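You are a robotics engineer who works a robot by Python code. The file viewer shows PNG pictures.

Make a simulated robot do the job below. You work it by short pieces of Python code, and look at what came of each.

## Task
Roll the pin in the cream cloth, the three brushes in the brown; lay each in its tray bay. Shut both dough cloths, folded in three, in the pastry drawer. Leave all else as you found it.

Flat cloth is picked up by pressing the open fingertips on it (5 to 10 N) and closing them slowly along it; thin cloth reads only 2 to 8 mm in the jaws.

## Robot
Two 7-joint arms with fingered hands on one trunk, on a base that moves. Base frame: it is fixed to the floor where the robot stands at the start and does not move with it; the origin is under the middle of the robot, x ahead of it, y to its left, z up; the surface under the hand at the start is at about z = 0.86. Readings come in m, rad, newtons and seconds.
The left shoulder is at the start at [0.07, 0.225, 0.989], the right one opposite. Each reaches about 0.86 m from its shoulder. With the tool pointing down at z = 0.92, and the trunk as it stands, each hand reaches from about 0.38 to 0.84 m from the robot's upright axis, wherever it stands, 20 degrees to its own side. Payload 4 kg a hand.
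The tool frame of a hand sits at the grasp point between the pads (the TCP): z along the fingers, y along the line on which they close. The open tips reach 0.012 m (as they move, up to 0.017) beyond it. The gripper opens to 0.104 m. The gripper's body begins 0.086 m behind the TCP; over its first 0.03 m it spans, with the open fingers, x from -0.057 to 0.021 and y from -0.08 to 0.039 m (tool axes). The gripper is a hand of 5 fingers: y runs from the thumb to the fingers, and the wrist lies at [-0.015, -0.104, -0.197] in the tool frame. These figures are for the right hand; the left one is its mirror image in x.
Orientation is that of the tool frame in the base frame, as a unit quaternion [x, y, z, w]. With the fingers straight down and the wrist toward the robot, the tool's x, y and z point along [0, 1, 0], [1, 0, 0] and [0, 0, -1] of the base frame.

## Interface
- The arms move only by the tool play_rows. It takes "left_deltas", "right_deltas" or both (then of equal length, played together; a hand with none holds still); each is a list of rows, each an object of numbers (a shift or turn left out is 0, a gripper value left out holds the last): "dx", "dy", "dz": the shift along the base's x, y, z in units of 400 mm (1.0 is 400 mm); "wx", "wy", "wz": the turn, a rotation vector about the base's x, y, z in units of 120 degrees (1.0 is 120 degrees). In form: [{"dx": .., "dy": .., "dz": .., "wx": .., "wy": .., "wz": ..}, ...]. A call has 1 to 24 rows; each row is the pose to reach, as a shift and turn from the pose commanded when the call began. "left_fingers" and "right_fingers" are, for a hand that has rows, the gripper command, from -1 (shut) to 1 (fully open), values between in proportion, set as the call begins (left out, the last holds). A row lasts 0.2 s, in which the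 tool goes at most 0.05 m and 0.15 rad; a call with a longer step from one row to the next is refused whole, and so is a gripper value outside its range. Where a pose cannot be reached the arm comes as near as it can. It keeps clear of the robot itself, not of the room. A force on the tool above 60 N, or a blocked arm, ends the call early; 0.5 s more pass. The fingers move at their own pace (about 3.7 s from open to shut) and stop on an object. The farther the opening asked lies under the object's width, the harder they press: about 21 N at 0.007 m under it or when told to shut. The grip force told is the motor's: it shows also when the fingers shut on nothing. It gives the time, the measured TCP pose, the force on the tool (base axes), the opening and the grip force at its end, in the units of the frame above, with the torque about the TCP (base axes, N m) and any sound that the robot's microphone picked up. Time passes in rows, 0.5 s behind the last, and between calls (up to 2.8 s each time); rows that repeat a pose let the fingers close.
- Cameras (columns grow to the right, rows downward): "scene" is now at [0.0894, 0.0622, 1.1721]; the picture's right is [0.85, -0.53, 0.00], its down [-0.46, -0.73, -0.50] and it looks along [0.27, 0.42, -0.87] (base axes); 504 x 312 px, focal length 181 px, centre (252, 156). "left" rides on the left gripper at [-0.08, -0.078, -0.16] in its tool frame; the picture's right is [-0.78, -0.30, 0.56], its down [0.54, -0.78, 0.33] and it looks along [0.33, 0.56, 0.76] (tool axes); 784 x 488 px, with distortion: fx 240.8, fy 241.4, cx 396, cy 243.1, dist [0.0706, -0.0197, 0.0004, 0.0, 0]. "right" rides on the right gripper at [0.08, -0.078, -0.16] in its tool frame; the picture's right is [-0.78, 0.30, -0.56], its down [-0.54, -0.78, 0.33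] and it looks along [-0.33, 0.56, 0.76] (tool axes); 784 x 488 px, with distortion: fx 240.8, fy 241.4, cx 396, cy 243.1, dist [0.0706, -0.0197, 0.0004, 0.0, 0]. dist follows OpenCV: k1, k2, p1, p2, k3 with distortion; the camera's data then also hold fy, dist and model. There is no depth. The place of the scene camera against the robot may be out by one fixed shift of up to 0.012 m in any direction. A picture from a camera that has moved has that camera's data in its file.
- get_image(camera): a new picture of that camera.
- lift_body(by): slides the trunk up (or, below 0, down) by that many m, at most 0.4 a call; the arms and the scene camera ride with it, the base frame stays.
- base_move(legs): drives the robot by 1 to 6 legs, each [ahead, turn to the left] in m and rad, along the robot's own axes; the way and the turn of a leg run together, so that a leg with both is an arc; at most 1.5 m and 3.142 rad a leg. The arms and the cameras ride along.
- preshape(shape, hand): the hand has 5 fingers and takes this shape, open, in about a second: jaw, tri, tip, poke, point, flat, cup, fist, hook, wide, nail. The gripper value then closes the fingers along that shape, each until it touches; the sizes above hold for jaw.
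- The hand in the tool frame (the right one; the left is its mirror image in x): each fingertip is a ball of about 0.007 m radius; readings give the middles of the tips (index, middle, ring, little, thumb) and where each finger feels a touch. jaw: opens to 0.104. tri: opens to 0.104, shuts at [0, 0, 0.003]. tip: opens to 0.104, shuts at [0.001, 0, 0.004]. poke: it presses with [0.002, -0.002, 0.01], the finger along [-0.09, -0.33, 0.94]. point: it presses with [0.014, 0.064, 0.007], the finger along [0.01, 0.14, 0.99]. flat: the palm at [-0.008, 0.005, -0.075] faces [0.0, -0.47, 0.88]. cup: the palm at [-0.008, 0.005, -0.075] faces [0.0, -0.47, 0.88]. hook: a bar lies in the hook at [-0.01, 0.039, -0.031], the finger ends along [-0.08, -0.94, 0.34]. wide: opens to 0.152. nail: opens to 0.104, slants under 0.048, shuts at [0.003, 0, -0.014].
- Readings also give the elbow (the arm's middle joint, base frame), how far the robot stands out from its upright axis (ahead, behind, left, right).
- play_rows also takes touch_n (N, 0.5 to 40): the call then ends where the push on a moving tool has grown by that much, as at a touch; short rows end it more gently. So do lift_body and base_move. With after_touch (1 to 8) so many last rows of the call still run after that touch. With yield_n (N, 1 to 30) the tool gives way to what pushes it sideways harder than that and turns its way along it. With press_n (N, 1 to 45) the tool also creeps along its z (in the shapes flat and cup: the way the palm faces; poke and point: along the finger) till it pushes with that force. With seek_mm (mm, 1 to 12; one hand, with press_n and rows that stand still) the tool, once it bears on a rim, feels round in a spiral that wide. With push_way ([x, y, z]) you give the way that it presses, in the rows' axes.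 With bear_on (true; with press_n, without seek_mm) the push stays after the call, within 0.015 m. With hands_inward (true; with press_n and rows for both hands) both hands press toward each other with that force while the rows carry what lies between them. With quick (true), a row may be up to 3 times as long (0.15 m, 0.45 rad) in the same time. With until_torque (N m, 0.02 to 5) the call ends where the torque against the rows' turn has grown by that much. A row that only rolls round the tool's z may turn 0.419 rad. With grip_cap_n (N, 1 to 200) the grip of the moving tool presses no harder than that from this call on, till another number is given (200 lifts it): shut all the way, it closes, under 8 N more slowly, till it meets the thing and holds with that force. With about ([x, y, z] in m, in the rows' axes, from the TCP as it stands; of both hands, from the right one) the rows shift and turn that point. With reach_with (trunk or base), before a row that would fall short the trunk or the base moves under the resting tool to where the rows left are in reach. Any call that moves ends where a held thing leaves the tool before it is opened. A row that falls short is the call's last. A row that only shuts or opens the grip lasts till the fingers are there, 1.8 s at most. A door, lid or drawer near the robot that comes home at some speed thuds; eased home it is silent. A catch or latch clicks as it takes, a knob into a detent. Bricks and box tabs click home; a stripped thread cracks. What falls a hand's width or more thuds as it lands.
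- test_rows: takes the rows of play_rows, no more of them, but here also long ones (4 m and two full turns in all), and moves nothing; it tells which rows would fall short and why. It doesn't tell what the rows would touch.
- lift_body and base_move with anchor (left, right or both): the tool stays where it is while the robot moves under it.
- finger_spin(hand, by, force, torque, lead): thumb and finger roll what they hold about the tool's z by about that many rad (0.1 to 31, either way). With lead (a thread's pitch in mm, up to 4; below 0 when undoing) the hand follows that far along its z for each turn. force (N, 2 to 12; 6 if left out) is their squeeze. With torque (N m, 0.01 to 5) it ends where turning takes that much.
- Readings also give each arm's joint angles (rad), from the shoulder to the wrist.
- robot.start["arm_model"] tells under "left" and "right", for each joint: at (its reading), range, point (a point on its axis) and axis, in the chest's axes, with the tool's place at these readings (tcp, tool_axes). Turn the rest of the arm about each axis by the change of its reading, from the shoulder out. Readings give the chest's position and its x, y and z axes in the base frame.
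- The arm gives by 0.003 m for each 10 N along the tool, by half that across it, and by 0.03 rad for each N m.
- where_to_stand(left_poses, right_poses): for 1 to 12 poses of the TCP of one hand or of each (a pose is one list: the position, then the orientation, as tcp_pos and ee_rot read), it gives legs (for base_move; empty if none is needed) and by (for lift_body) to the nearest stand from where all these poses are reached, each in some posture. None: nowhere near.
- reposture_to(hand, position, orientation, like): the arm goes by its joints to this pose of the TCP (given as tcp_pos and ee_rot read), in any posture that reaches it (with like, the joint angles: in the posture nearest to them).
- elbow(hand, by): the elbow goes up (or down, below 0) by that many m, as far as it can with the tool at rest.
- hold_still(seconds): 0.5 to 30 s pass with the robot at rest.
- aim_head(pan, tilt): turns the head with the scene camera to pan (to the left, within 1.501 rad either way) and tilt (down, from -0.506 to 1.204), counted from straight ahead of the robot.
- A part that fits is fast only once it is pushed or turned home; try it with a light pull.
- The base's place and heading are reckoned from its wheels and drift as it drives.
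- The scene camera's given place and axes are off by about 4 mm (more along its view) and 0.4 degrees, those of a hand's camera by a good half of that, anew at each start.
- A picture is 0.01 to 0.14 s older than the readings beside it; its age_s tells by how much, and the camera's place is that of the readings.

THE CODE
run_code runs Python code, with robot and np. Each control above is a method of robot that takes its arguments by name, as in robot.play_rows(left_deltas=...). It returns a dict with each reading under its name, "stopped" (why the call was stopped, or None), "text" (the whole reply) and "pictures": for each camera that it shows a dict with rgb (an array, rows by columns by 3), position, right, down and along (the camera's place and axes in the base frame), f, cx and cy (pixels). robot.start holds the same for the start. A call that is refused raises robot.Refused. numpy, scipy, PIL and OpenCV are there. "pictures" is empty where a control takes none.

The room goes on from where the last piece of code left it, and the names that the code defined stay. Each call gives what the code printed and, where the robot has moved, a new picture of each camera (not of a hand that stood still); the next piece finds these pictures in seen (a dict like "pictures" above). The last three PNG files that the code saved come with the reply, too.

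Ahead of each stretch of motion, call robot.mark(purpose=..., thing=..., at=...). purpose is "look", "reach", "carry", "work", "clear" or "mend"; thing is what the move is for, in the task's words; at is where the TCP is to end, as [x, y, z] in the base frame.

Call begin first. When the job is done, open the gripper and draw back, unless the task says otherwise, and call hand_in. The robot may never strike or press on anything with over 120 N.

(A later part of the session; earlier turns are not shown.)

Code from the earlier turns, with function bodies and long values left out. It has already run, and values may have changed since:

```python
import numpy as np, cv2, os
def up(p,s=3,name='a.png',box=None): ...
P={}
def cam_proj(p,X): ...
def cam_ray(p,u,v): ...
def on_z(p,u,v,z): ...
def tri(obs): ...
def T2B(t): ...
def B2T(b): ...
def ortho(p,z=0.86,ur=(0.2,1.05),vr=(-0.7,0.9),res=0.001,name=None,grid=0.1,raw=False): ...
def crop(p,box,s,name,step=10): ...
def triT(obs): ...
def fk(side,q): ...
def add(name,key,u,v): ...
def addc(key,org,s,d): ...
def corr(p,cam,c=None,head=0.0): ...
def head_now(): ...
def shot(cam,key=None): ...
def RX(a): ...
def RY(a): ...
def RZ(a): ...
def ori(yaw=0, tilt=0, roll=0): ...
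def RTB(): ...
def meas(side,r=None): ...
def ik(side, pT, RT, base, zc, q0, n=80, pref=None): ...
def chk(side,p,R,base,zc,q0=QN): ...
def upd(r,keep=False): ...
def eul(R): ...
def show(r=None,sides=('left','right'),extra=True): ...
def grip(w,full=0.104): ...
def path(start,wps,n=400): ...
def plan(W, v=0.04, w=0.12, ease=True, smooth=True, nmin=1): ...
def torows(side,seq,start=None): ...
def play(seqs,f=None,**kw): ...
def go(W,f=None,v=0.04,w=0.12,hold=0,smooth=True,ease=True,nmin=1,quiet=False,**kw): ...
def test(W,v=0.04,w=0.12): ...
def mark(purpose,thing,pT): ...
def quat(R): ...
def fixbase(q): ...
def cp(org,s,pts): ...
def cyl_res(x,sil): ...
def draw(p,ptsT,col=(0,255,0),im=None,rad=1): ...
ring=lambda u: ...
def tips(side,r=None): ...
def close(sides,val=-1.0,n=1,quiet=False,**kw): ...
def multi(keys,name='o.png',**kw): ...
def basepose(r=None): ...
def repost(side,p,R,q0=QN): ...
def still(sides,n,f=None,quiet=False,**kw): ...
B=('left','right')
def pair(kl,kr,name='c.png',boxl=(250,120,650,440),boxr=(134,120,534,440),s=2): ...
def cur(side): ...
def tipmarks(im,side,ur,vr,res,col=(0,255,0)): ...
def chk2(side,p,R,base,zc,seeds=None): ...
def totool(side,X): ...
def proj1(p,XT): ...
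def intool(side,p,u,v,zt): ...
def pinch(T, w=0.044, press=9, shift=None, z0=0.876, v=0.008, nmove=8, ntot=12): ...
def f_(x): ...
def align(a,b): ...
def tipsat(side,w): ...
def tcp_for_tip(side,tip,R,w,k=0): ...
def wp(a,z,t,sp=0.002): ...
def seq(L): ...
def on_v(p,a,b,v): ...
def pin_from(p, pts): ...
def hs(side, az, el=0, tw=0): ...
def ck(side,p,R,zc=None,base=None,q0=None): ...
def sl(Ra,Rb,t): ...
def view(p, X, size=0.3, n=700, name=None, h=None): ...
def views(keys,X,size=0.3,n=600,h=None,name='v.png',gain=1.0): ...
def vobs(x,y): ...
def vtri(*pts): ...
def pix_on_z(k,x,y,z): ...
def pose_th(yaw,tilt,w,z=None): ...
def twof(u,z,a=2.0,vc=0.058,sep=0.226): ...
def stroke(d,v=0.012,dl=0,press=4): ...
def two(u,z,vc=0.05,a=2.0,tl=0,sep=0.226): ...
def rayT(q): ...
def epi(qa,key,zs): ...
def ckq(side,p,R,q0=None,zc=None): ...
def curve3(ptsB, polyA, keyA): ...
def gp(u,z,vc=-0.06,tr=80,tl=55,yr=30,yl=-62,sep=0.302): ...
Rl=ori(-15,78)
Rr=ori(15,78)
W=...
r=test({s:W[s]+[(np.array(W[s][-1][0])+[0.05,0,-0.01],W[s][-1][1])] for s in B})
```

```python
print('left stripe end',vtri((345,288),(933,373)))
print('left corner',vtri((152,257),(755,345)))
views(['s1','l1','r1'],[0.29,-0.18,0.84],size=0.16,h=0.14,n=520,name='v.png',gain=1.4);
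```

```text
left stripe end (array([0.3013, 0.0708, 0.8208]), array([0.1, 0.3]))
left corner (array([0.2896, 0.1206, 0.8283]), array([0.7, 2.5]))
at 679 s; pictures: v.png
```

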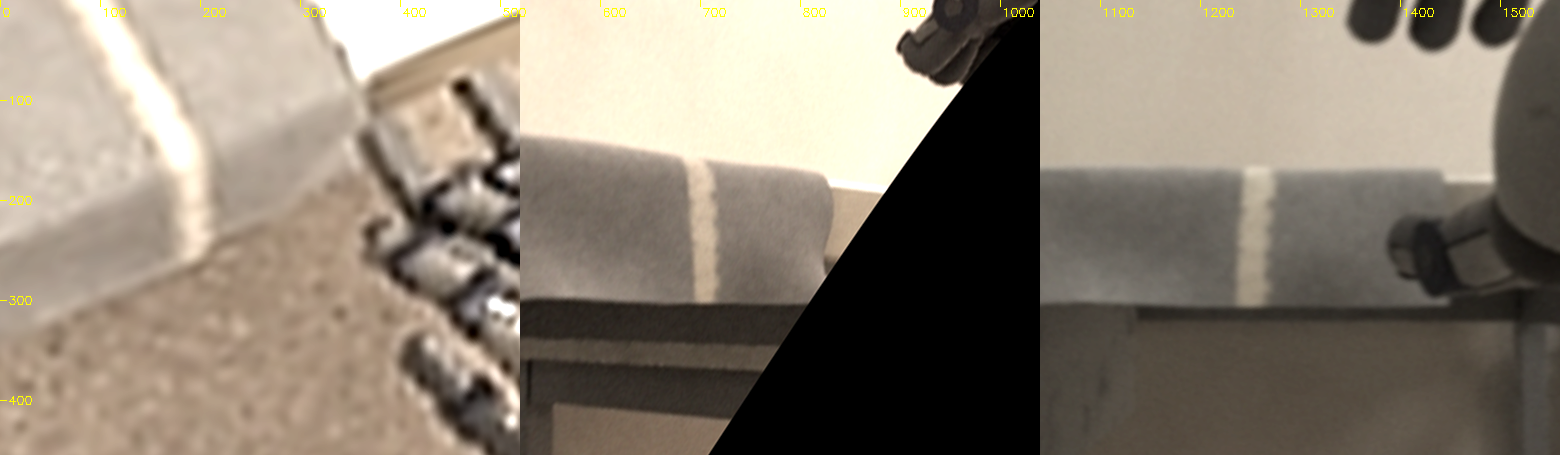

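```python
print('right stripe end',vtri((192,258),(706,302),(1253,306)))
print('right corner',vtri((355,160),(1448,304)))
print('right top',vtri((365,95),(828,180),(1442,175)))
ortho(P['s1'],z=0.86,ur=(0.25,0.4),vr=(-0.5,0.5),res=0.0007,grid=0.05,name='o.png');
views(['s1','l1','r1'],[0.32,0.05,0.76],size=0.4,h=0.3,n=520,name='v.png',gain=1.4);
```

```text
right stripe end (array([ 0.3036, -0.1635,  0.8159]), array([0.4, 3.1, 2.1]))
right corner (array([ 0.3093, -0.228 ,  0.8157]), array([0.5, 1.9]))
right top (array([ 0.3078, -0.2265,  0.859 ]), array([0.4, 4.3, 1.7]))
at 679 s; pictures: o.png, v.png
```

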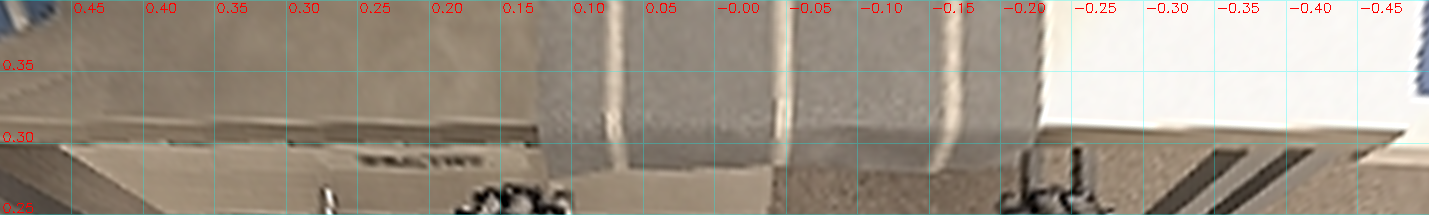

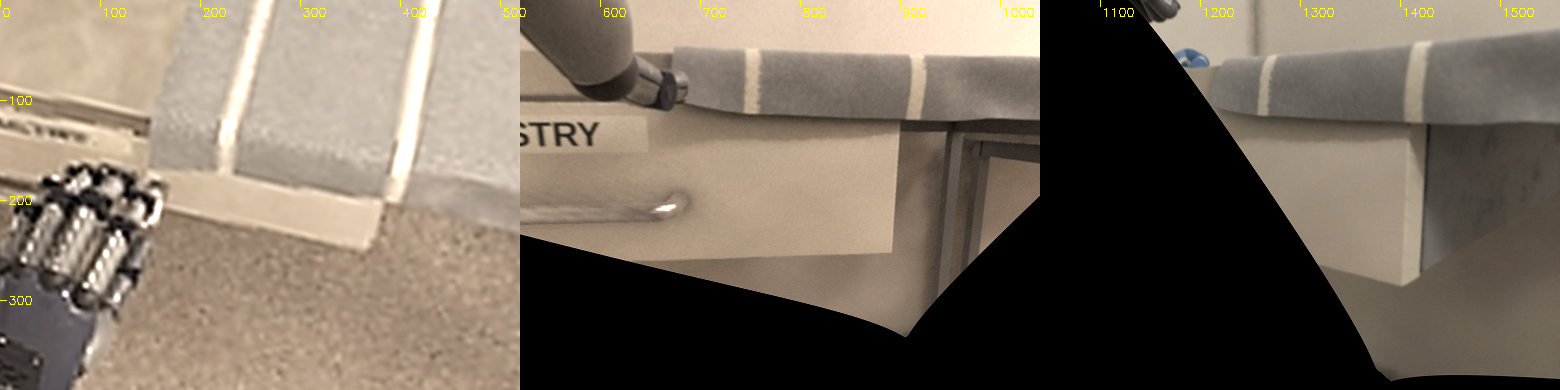

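```python
Rl=ori(-8,88); Rr=ori(8,88); vL,vR=0.106,-0.213
def lr(l,r): return {'left':([l[0],vL,l[1]],Rl),'right':([r[0],vR,r[1]],Rr)}
W=seq([lr((0.27,0.84),(0.28,0.838)),lr((0.303,0.84),(0.321,0.838))])
W2=seq([lr((0.303,0.85),(0.321,0.85)),lr((0.302,0.858),(0.306,0.852)),lr((0.298,0.867),(0.298,0.867))])
r=test({s:W[s]+W2[s] for s in B})
if 'every row is in reach' in r['text']:
    go(W,v=0.015,f={s:grip(0.06) for s in B},hold=1,quiet=True)
    for s in B: print(tips(s)[[0,4]].round(4).tolist())
    go(W2,v=0.007,hold=1,smooth=False)
    for s in B: print(tips(s)[[0,4]].round(4).tolist())
    for c in ('scene','left','right'): shot(c,c[0]+'1')
    views(['l1'],[0.30,0.10,0.84],size=0.12,h=0.1,n=600,name='v.png',gain=1.4);views(['r1'],[0.30,-0.21,0.84],size=0.12,h=0.1,n=600,name='v2.png',gain=1.4);
```

```text
TEST 5 every row is in reach
left fingertips at the last pose, as now bent (base frame): [[0.253, 0.191, 0.897], [0.25, 0.208, 0.897], [0.243, 0.223, 0.897], [0.228, 0.236, 0.899], [0.249, 0.197, 0.836]]
right fingertips at the last pose, as now bent (base frame): [[0.353, -0.097, 0.897], [0.361, -0.112, 0.896], [0.365, -0.128, 0.897], [0.36, -0.147, 0.899], [0.353, -0.104, 0.837]]
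[[0.3074, 0.099, 0.877], [0.3047, 0.1051, 0.8016]]
[[0.3252, -0.2058, 0.8753], [0.3227, -0.2125, 0.8]]
t 682.8 stopped None base [-0.141 -0.028] 0.015 zc 1.2285
  left [0.2985 0.106  0.867 ] ytr [-11.8  88.    3.8] F [ 2.  -3.5 -1. ] w 0.0585 g 0.0 el [-0.03  0.37  0.95] q [ 0.13  0.58 -1.21  1.5  -2.06 -1.43  2.4 ]
  right [ 0.2979 -0.2124  0.867 ] ytr [ 2.7 88.   5.4] F [ 0.9 -2.  -2.6] w 0.0581 g 0.0 el [-0.08 -0.43  0.95] q [-0.08  0.62 -0.88  1.53 -2.22 -1.33  2.58]
   > left joints allow a turn about the tool's z of: [1.745, -1.047]
   > right joints allow a turn about the tool's z of: [0.873, -2.618]
[[0.3033, 0.099, 0.9038], [0.3005, 0.1056, 0.8285]]
[[0.3021, -0.2049, 0.9044], [0.2994, -0.2117, 0.8291]]
at 683 s; pictures: scene, right, left, v.png, v2.png
```

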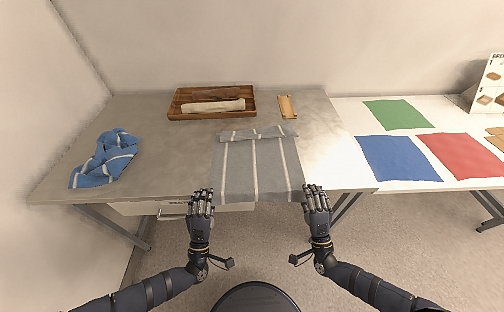

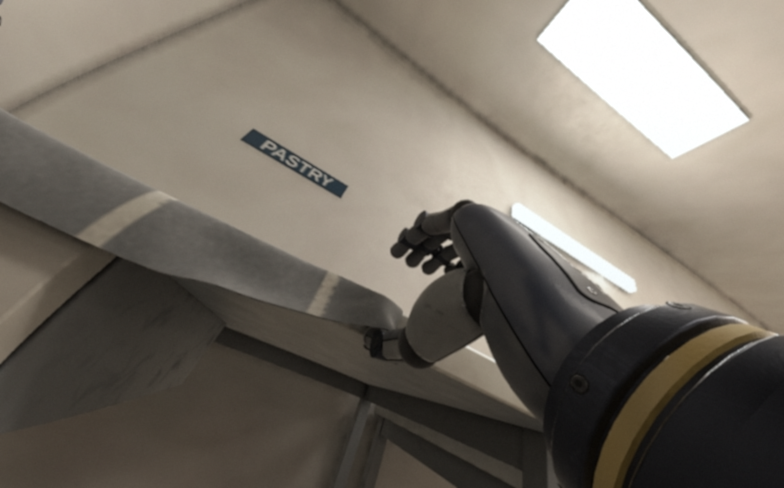

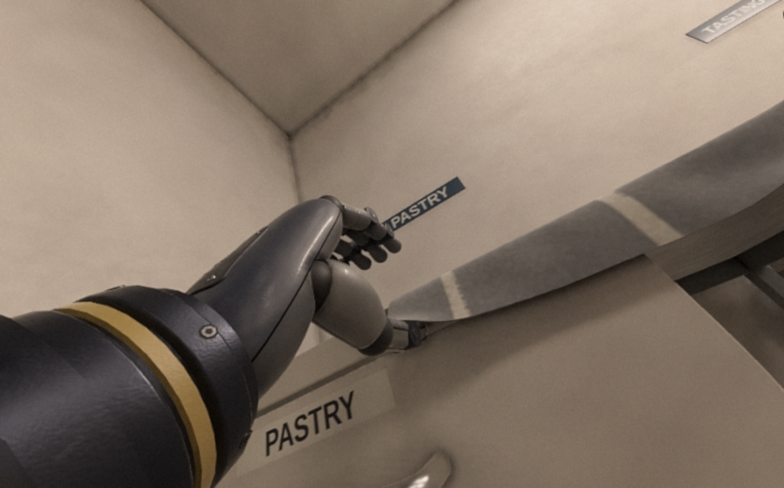

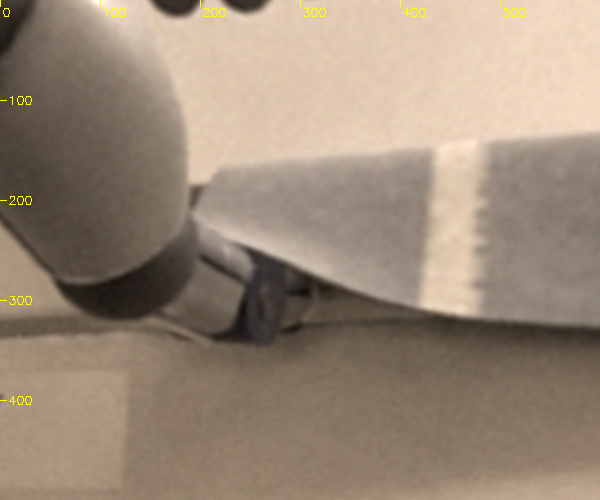

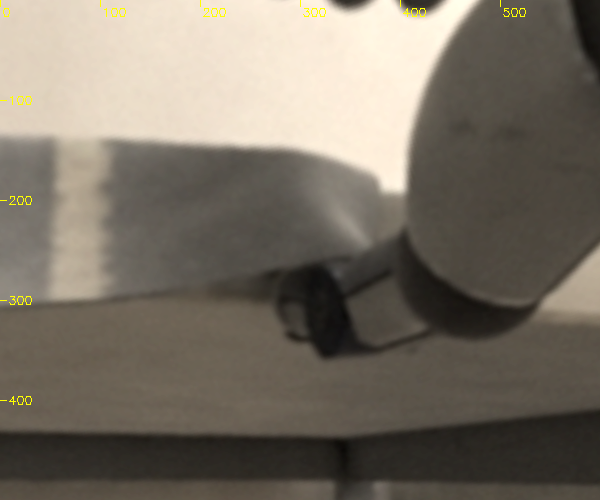

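```python
rows=[]
for i in range(13):
    t=min(1,(i+1)/11); rows.append(lr((0.298-0.007*t,0.867-0.015*t),(0.298-0.005*t,0.867-0.015*t)))
r=play(seq(rows),{s:-1 for s in B}); show(r)
for c in ('scene','left','right'): shot(c,c[0]+'1')
views(['l1'],[0.30,0.10,0.85],size=0.12,h=0.1,n=600,name='v.png',gain=1.4);views(['r1'],[0.30,-0.21,0.85],size=0.12,h=0.1,n=600,name='v2.png',gain=1.4);
```

```text
t 686.2 stopped None base [-0.141 -0.028] 0.015 zc 1.2285
  left [0.2905 0.1062 0.8524] ytr [-11.7  88.1   3.7] F [ 5.3 -4.2 -0.1] w 0.0 g 20.9 el [-0.04  0.36  0.94] q [ 0.12  0.56 -1.22  1.45 -2.08 -1.47  2.42]
  right [ 0.2926 -0.2129  0.8518] ytr [17.  87.9 -8.8] F [-1.5  0.1 -1.8] w 0.0 g 21.2 el [-0.08 -0.43  0.95] q [-0.08  0.61 -0.9   1.47 -2.24 -1.37  2.6 ]
   > left_mean force: [6.25, -2.15, -0.04]
   > right_mean force: [-1.33, -0.58, -1.65]
   > left joints allow a turn about the tool's z of: [1.745, -0.873]
   > right joints allow a turn about the tool's z of: [0.873, -2.618]
at 687 s; pictures: scene, right, left, v.png, v2.png
```

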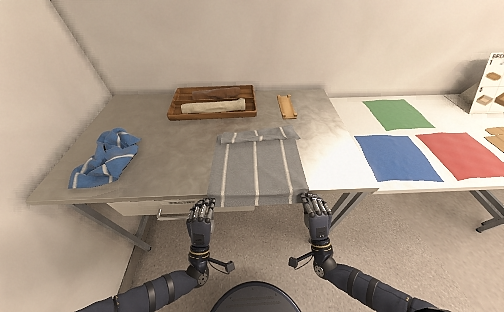

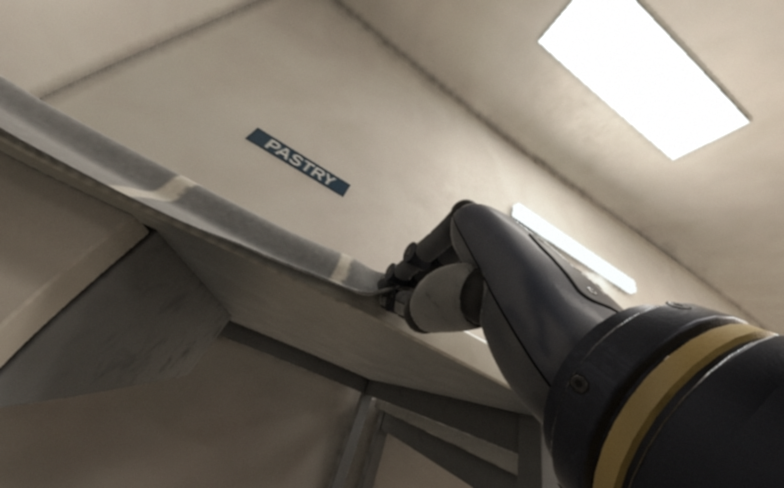

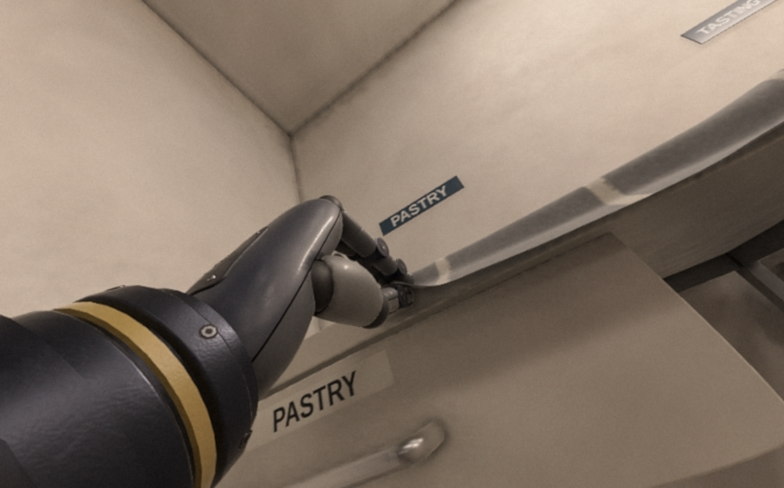

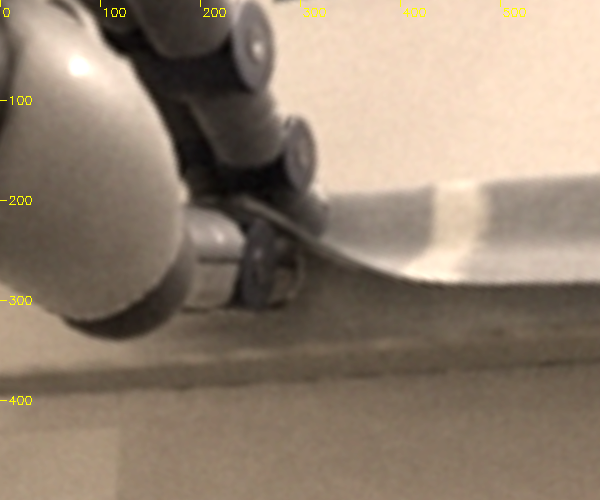

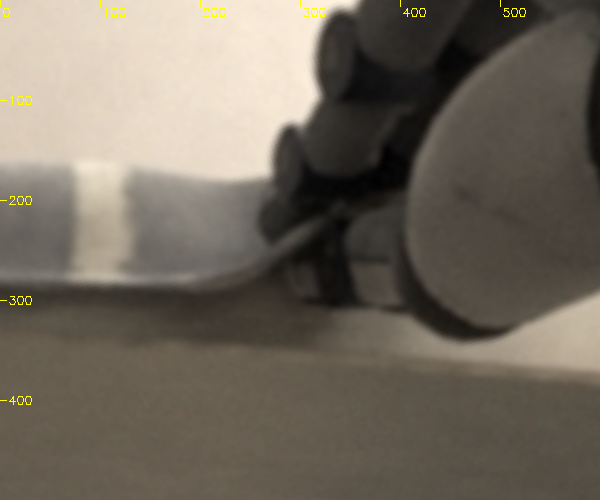

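```python
vL,vR=0.106,-0.213
def zp(u,z,tl,yw=8,dv=0,dul=0): return {'left':([u+dul,vL+dv,z],ori(-yw,tl)),'right':([u,vR+dv,z],ori(yw,tl))}
W=seq([zp(0.293,0.90,85),zp(0.34,1.02,70),zp(0.46,1.22,55),zp(0.54,1.41,45)])
r=test(W,v=0.035)
if 'every row is in reach' in r['text']:
    mark('work','grey dough cloth',[0.54,vR,1.41])
    go(W,v=0.035,hold=3)
    for c in ('scene','left','right'): shot(c,c[0]+'1')
    views(['s1','l1','r1'],[0.54,-0.05,1.15],size=0.5,h=0.62,n=500,name='v2.png',gain=1.2);
```

```text
TEST 19 every row is in reach
left fingertips at the last pose, as now bent (base frame): [[0.481, 0.27, 1.407], [0.478, 0.285, 1.407], [0.472, 0.302, 1.409], [0.461, 0.316, 1.419], [0.471, 0.275, 1.4]]
right fingertips at the last pose, as now bent (base frame): [[0.582, -0.019, 1.409], [0.589, -0.037, 1.407], [0.593, -0.051, 1.41], [0.594, -0.067, 1.42], [0.58, -0.029, 1.404]]
t 691.3 stopped None base [-0.141 -0.028] 0.015 zc 1.2293
  left [0.5402 0.1055 1.4094] ytr [-7.9 44.7 -0.2] F [ 2.7 -4.  -1. ] w 0.0 g 21.4 el [0.22 0.33 1.25] q [ 1.59  0.45 -0.76  1.58  0.57 -1.31  0.64]
  right [ 0.5407 -0.2128  1.4102] ytr [ 7.9 45.  -0.1] F [-2.7  0.7 -0.5] w 0.0 g 20.6 el [ 0.21 -0.42  1.24] q [ 1.54  0.58 -0.67  1.62  0.64 -1.28  0.55]
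   > left_mean force: [3.85, -2.81, -1.0]
   > right_mean force: [-2.52, -0.34, -0.47]
   > left joints allow a turn about the tool's z of: [1.92, -1.396]
   > right joints allow a turn about the tool's z of: [1.396, -1.92]
at 692 s; pictures: scene, right, left, v2.png
```

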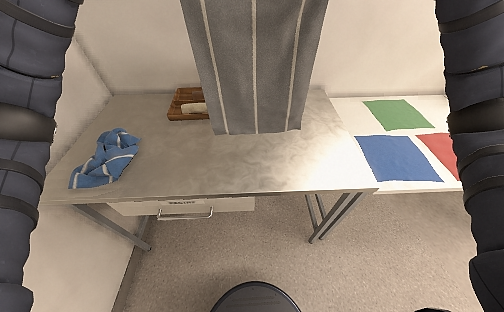

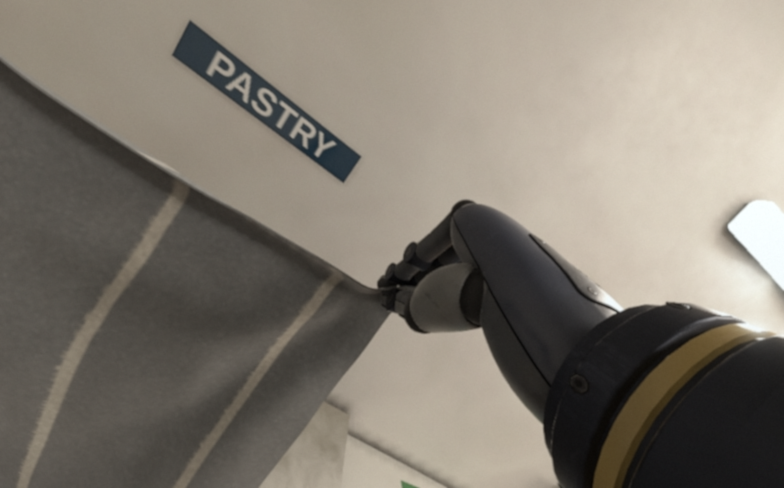

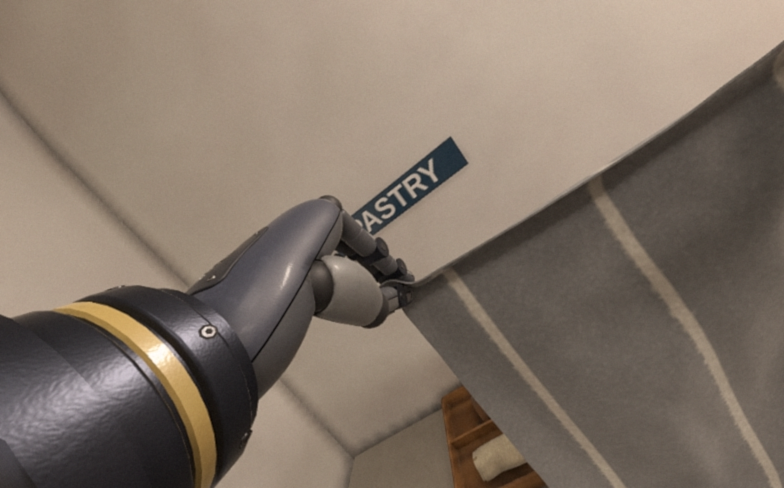

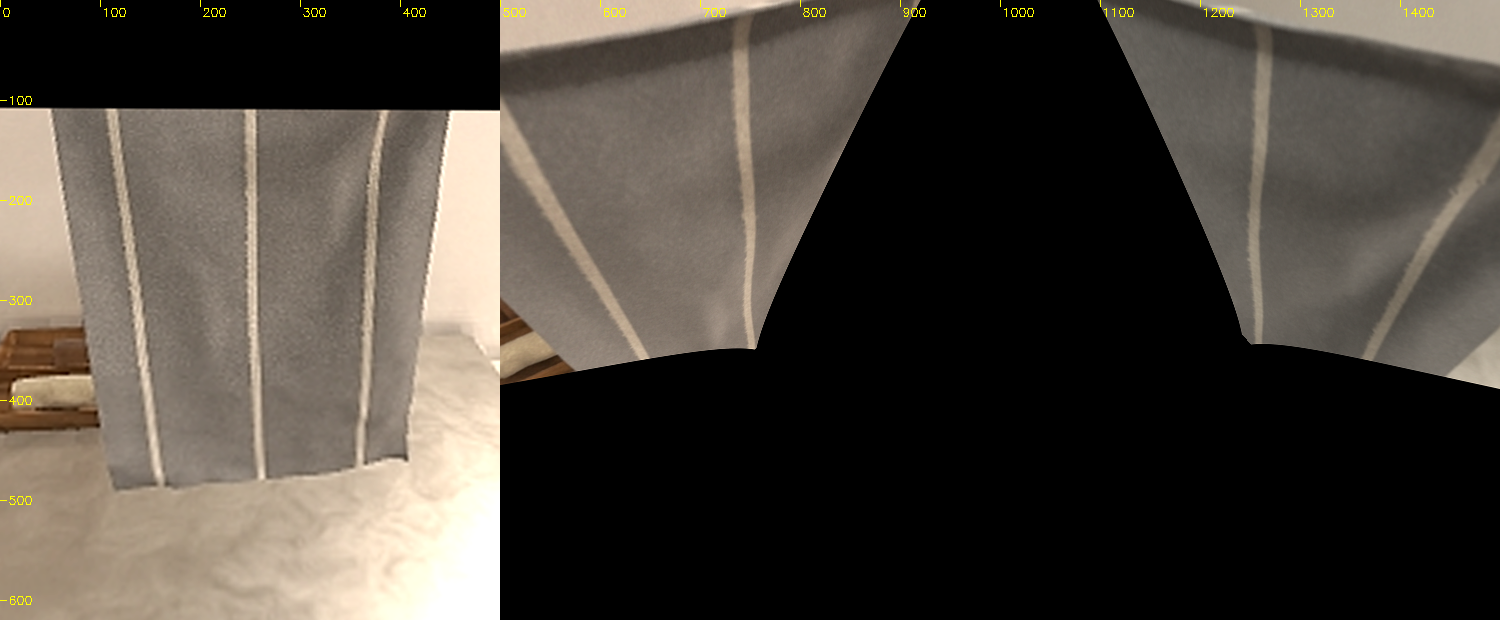

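```python
for q in ((115,489),(161,487),(262,480),(360,466),(408,460)):
    o,d=rayT(q); print(q,[(o+d*(u_-o[0])/d[0]).round(3).tolist() for u_ in (0.53,0.55,0.57)])
print(o)
```

```text
(115, 489) [[0.53, 0.104, 0.931], [0.55, 0.108, 0.912], [0.57, 0.113, 0.894]]
(161, 487) [[0.53, 0.052, 0.931], [0.55, 0.054, 0.913], [0.57, 0.057, 0.894]]
(262, 480) [[0.53, -0.064, 0.936], [0.55, -0.065, 0.917], [0.57, -0.067, 0.899]]
(360, 466) [[0.53, -0.176, 0.951], [0.55, -0.182, 0.933], [0.57, -0.188, 0.916]]
(408, 460) [[0.53, -0.231, 0.957], [0.55, -0.239, 0.94], [0.57, -0.247, 0.922]]
[-0.0034 -0.0207  1.4243]
at 692 s; pictures: none, as the robot has not moved
```

```python
P1=[zp(0.55,1.355,42),zp(0.52,1.322,40),zp(0.43,1.25,35,12),zp(0.35,1.188,30,15)]
P2=[zp(0.375,1.175,30,15),zp(0.45,1.10,30,12),zp(0.518,1.032,30,8)]
P3=[zp(0.495,1.022,33),zp(0.43,0.962,42),zp(0.362,0.895,52)]
r=test(seq(P1),v=0.025)
r=test(seq(P1+P2+P3),v=0.03)
for x in (P1[-1],P3[-1]):
    for s in B: ck(s,*x[s])
```

```text
TEST 14 every row is in reach
left fingertips at the last pose, as now bent (base frame): [[0.3, 0.208, 1.185], [0.3, 0.224, 1.185], [0.295, 0.241, 1.187], [0.289, 0.256, 1.2], [0.29, 0.215, 1.181]]
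right fingertips at the last pose, as now bent (base frame): [[0.401, -0.081, 1.186], [0.41, -0.098, 1.184], [0.416, -0.111, 1.188], [0.42, -0.126, 1.199], [0.399, -0.092, 1.183]]
TEST 27 every row is in reach
left fingertips at the last pose, as now bent (base frame): [[0.313, 0.212, 0.893], [0.311, 0.228, 0.894], [0.303, 0.244, 0.895], [0.291, 0.258, 0.904], [0.304, 0.219, 0.886]]
right fingertips at the last pose, as now bent (base frame): [[0.414, -0.077, 0.895], [0.421, -0.095, 0.892], [0.424, -0.109, 0.895], [0.424, -0.126, 0.904], [0.412, -0.087, 0.889]]
left [0.35  0.106 1.188] q [ 1.36  0.94 -1.01  2.44  0.73 -1.41  1.11] err 0.0 0.0 el [0.13 0.46 1.2 ] m 0.08
right [ 0.35  -0.213  1.188] q [ 1.18  1.16 -0.79  2.46  0.83 -1.28  0.99] err 0.0 0.0 el [ 0.08 -0.55  1.19] m 0.05
left [0.362 0.106 0.895] q [ 0.    0.63 -0.77  2.03 -1.11 -0.72  1.56] err 0.0 0.0 el [-0.06  0.38  0.95] m 0.48
right [ 0.362 -0.213  0.895] q [-0.18  0.67 -0.51  2.06 -1.15 -0.56  1.63] err 0.0 0.0 el [-0.1  -0.45  0.97] m 0.46
at 694 s; pictures: scene
```

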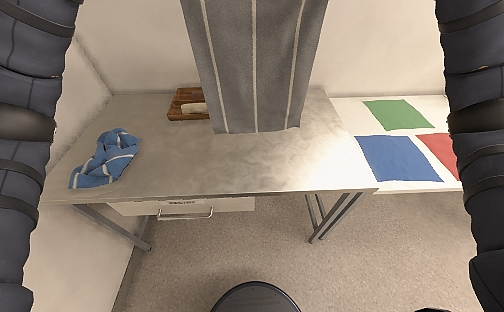

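```python
mark('work','grey dough cloth',[0.362,vR,0.895])
go(seq(P1),v=0.022,quiet=True)
go(seq(P2),v=0.022,hold=1)
for c in ('scene','left','right'): shot(c,c[0]+'1')
multi(['s1'],z=0.868,ur=(0.25,0.7),vr=(-0.35,0.25),res=0.0007,grid=0.05,name='o.png');
```

```text
t 701.1 stopped None base [-0.141 -0.028] 0.015 zc 1.229
  left [0.5182 0.106  1.0318] ytr [-8.2 29.9  0. ] F [ 3.4 -1.1 -0.3] w 0.0 g 21.0 el [0.15 0.38 1.06] q [ 0.88  0.61 -0.91  1.84  0.22 -1.07  0.89]
  right [ 0.5185 -0.213   1.0321] ytr [ 8.1 29.8 -0.1] F [-0.7  1.3 -1.8] w 0.0 g 20.5 el [ 0.12 -0.46  1.06] q [ 0.8   0.75 -0.79  1.87  0.31 -0.99  0.82]
   > left joints allow a turn about the tool's z of: [3.665, -1.92]
   > right joints allow a turn about the tool's z of: [2.094, -3.665]
at 701 s; pictures: scene, right, left, o.png
```

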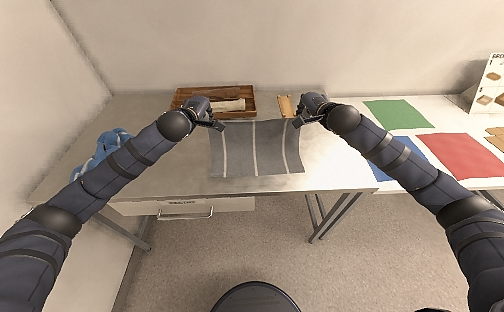

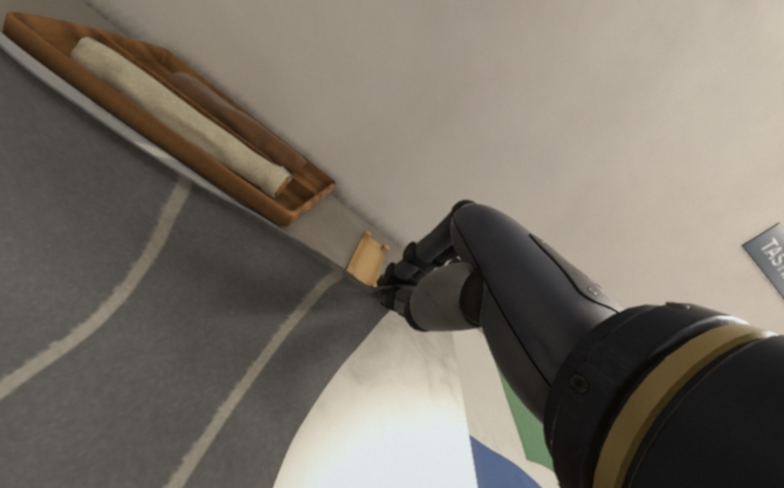

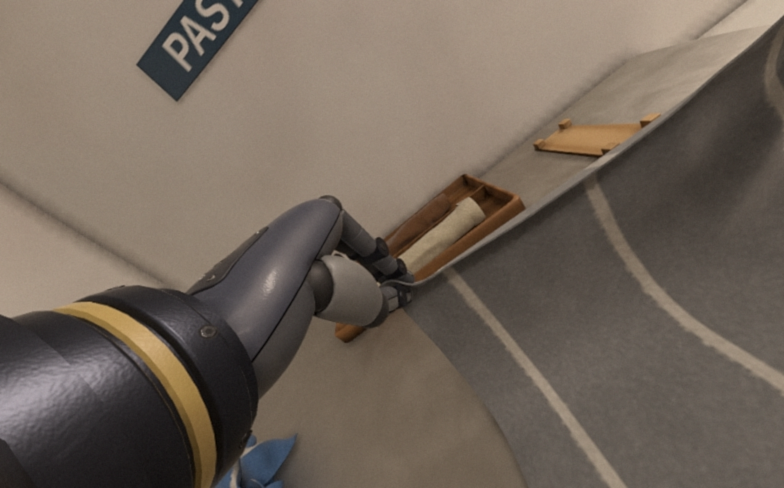

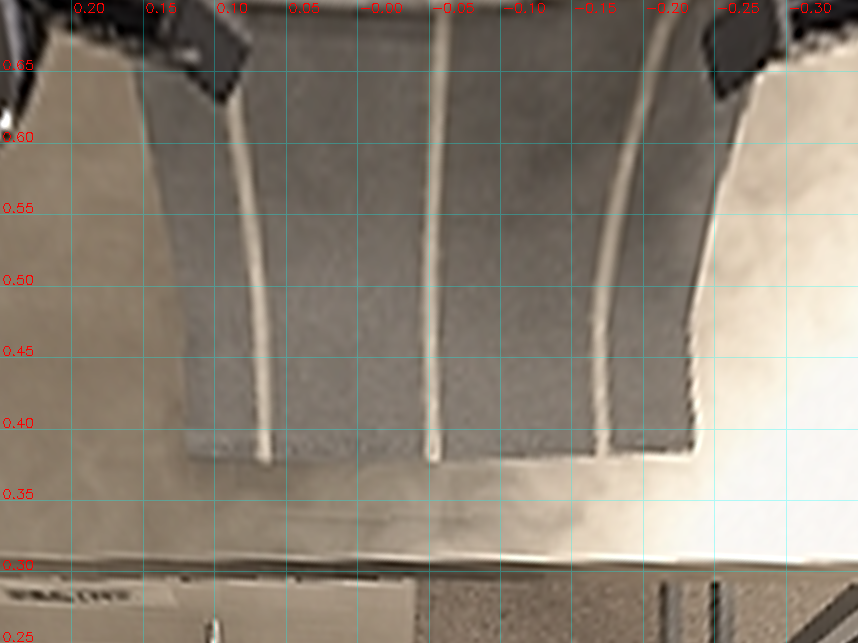

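```python
def on_v(k,x,y,v_):
    p=P[k]; d=cam_ray(p,x,y); o=B2T(np.array(p['position'])); d=B2T(np.array(p['position'])+d)-o
    return o+d*(v_-o[1])/d[1]
def prof(k,pts,v_):
    X=np.array([on_v(k,x,y,v_) for x,y in pts]); print(X[:,[0,2]].round(3).tolist(), np.linalg.norm(np.diff(X,axis=0),axis=1).sum().round(3))
prof('r1',[(183,182),(165,220),(135,275),(90,320),(45,355),(0,392)],-0.052)
prof('l1',[(592,180),(605,225),(635,275),(690,325),(740,360),(783,387)],-0.052)
prof('l1',[(402,305),(440,350),(480,398),(505,440),(525,485)],0.122)
prof('r1',[(388,315),(340,365),(300,420),(280,465),(274,487)],-0.23)
prof('s1',[(209,176),(209.5,165),(210,150),(208,135)],0.122)
```

```text
[[0.521, 1.005], [0.518, 0.97], [0.511, 0.915], [0.487, 0.883], [0.463, 0.872], [0.44, 0.862]] 0.182
[[0.526, 1.004], [0.534, 0.954], [0.527, 0.895], [0.493, 0.861], [0.463, 0.856], [0.44, 0.859]] 0.211
[[0.533, 1.005], [0.517, 0.952], [0.5, 0.894], [0.474, 0.873], [0.446, 0.872]] 0.178
[[0.529, 1.002], [0.522, 0.928], [0.495, 0.875], [0.464, 0.872], [0.449, 0.88]] 0.182
[[0.382, 0.875], [0.422, 0.888], [0.478, 0.91], [0.503, 0.966]] 0.164
at 701 s; pictures: none, as the robot has not moved
```

```python
go(seq([zp(0.55,1.032,30)]),v=0.015,quiet=True)
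shot('scene','s0')
go(seq([zp(0.525,1.015,33),zp(0.465,0.955,42),zp(0.408,0.903,50)]),v=0.018,hold=1)
for c in ('scene','left','right'): shot(c,c[0]+'1')
multi(['s0','s1'],z=0.868,ur=(0.3,0.7),vr=(-0.35,0.25),res=0.0007,grid=0.05,name='o.png');
```

```text
t 705.6 stopped None base [-0.141 -0.028] 0.015 zc 1.2287
  left [0.4081 0.106  0.9031] ytr [-8.5 50.1  0.3] F [ 1.8 -0.9  0.1] w 0.0 g 21.4 el [-0.01  0.38  0.96] q [ 0.2   0.64 -0.84  1.95 -0.92 -0.74  1.49]
  right [ 0.4082 -0.213   0.9032] ytr [ 8.1 49.9 -0.1] F [-1.  -0.9 -1.2] w 0.0 g 20.9 el [-0.06 -0.44  0.96] q [-0.03  0.63 -0.51  1.98 -0.87 -0.52  1.4 ]
   > left joints allow a turn about the tool's z of: [1.92, -1.571]
   > right joints allow a turn about the tool's z of: [1.396, -5.236]
at 706 s; pictures: scene, right, left, o.png
```

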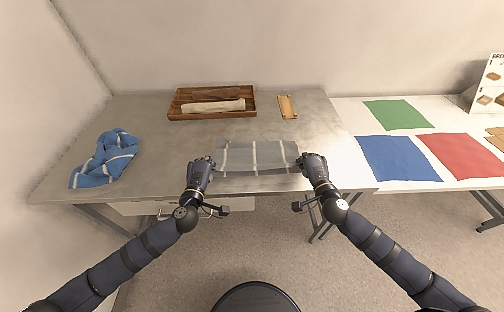

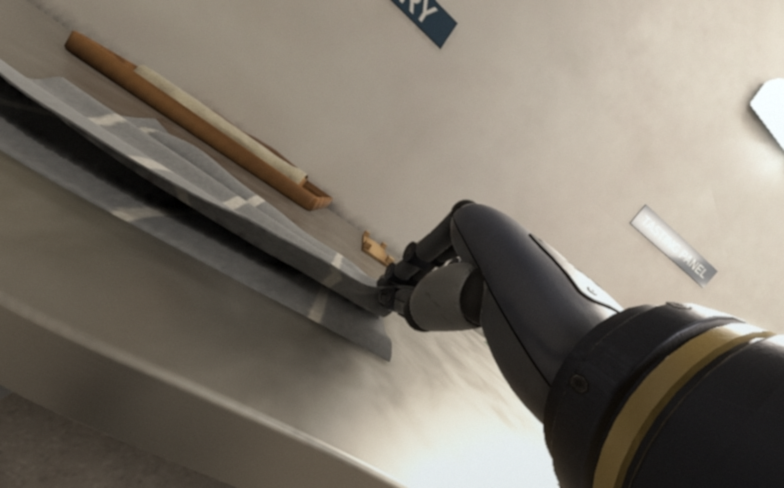

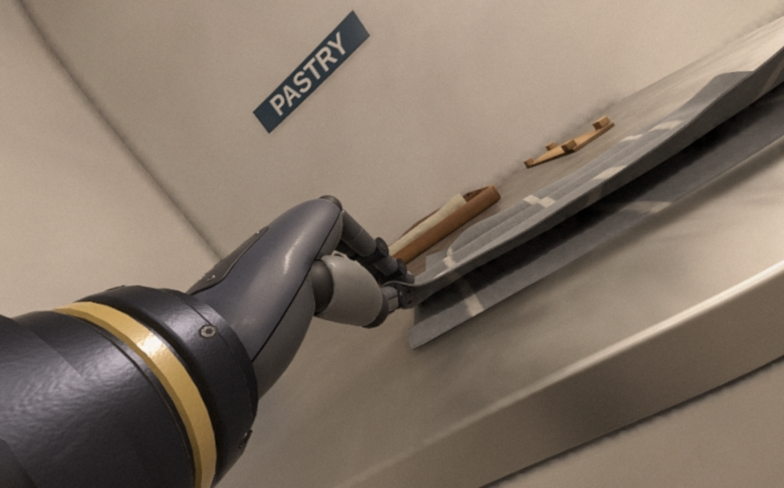

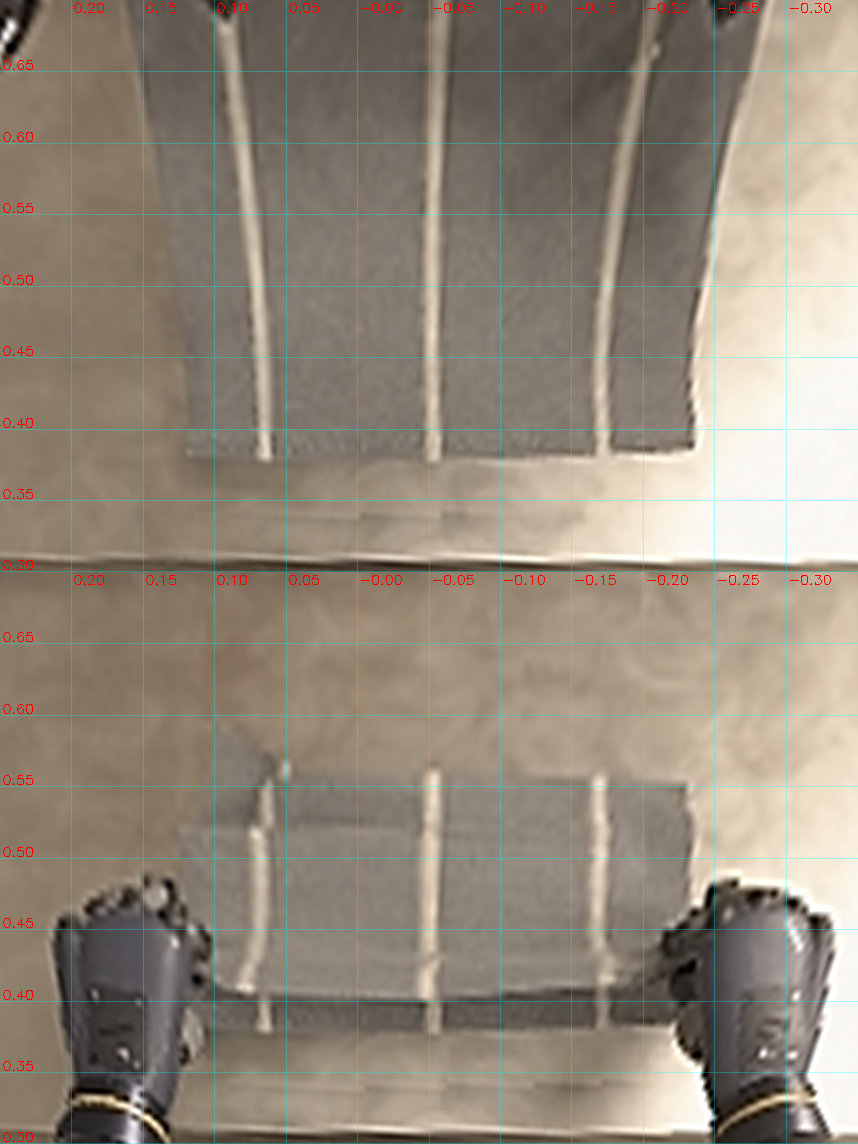

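```python
crop(P['s1'],(195,125,315,185),9,'c.png',step=10);
crop(P['r1'],(0,50,300,250),4,'c2.png',step=20);
```

```text
at 706 s; pictures: c.png, c2.png
```

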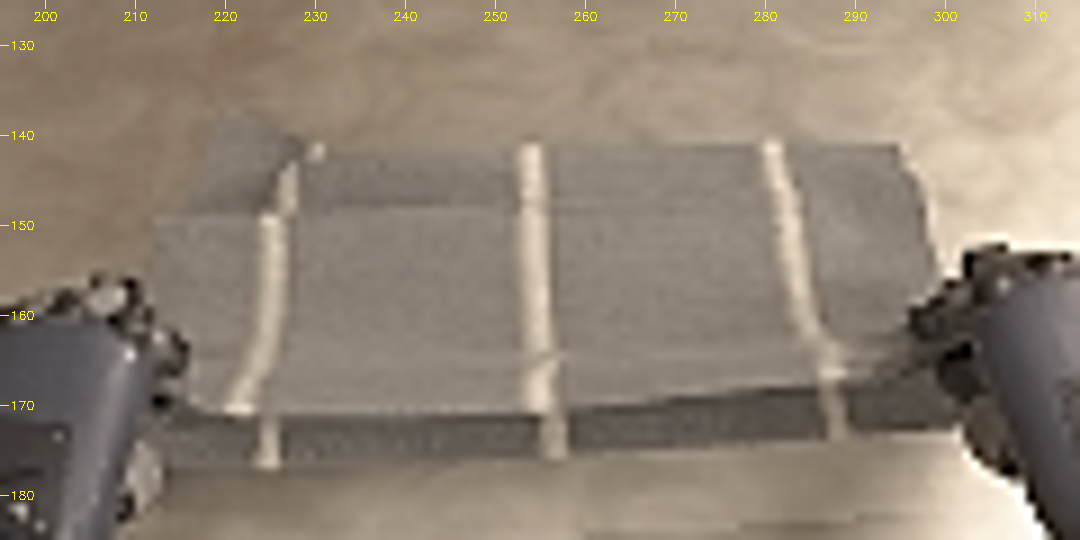

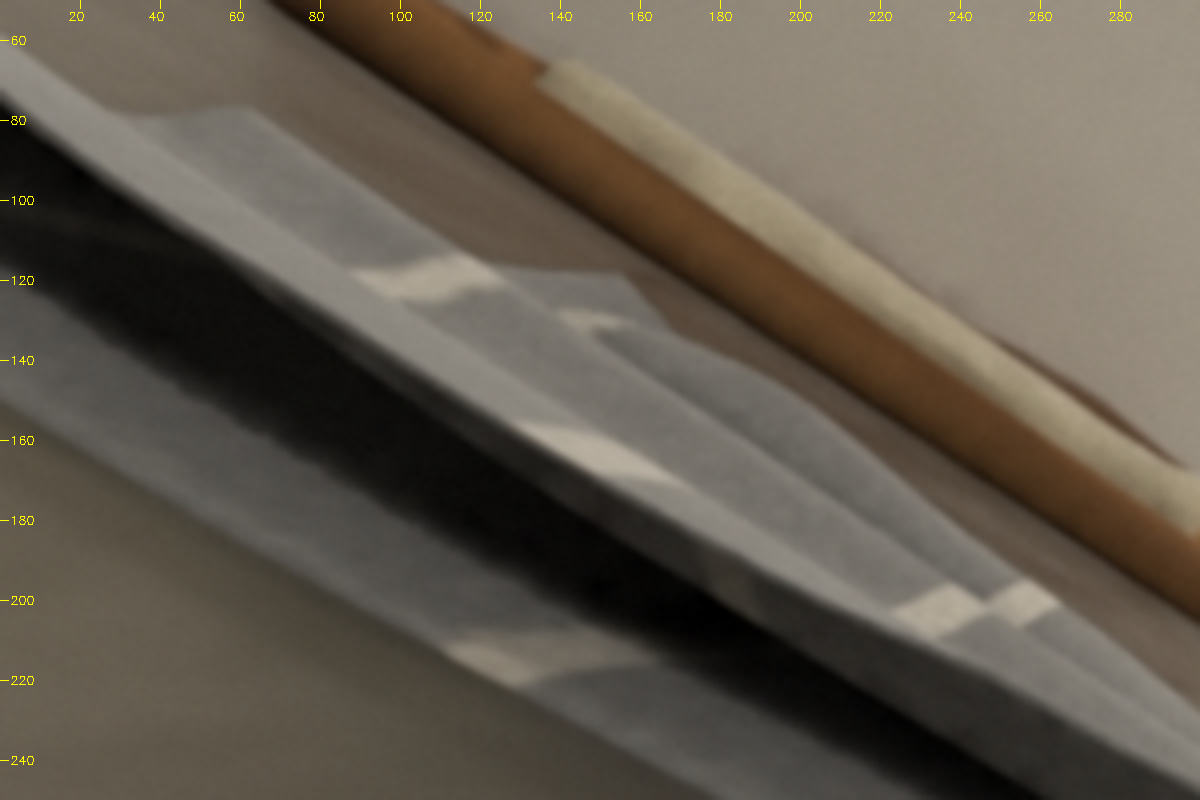

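```python
mark('mend','grey dough cloth',[0.395,vR,0.903])
go(seq([zp(0.45,1.0,45),zp(0.52,1.2,45),zp(0.575,1.41,45)]),v=0.04,hold=2,quiet=True)
shot('scene','s0')
go(seq([zp(0.565,1.372,43),zp(0.535,1.348,42),zp(0.47,1.325,40),zp(0.415,1.282,36,12),zp(0.36,1.238,32,15)]),v=0.018,quiet=True)
go(seq([zp(0.385,1.225,32,15),zp(0.46,1.15,30,12),zp(0.528,1.082,30),zp(0.565,1.06,30)]),v=0.022,quiet=True)
shot('scene','s2')
go(seq([zp(0.54,1.043,33),zp(0.47,0.973,42),zp(0.412,0.912,50)]),v=0.018,hold=1)
for c in ('scene','left','right'): shot(c,c[0]+'1')
multi(['s2','s1'],z=0.868,ur=(0.3,0.7),vr=(-0.35,0.25),res=0.0007,grid=0.05,name='o.png');
crop(P['s1'],(195,125,315,185),9,'c.png',step=10);
```

```text
t 720.7 stopped None base [-0.141 -0.028] 0.015 zc 1.2282
  left [0.4117 0.1063 0.9112] ytr [-8.1 49.6  0.2] F [ 1.2 -3.5 -1.6] w 0.0 g 21.0 el [-0.02  0.38  0.95] q [ 0.17  0.6  -0.77  1.97 -0.85 -0.71  1.38]
  right [ 0.4119 -0.2132  0.9115] ytr [ 7.8 49.9  0. ] F [-1.2  0.8  0.6] w 0.0 g 20.9 el [-0.06 -0.43  0.95] q [-0.04  0.58 -0.44  2.   -0.78 -0.49  1.27]
   > left joints allow a turn about the tool's z of: [1.92, -1.396]
   > right joints allow a turn about the tool's z of: [1.222, -1.92]
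at 721 s; pictures: scene, right, left, o.png, c.png
```

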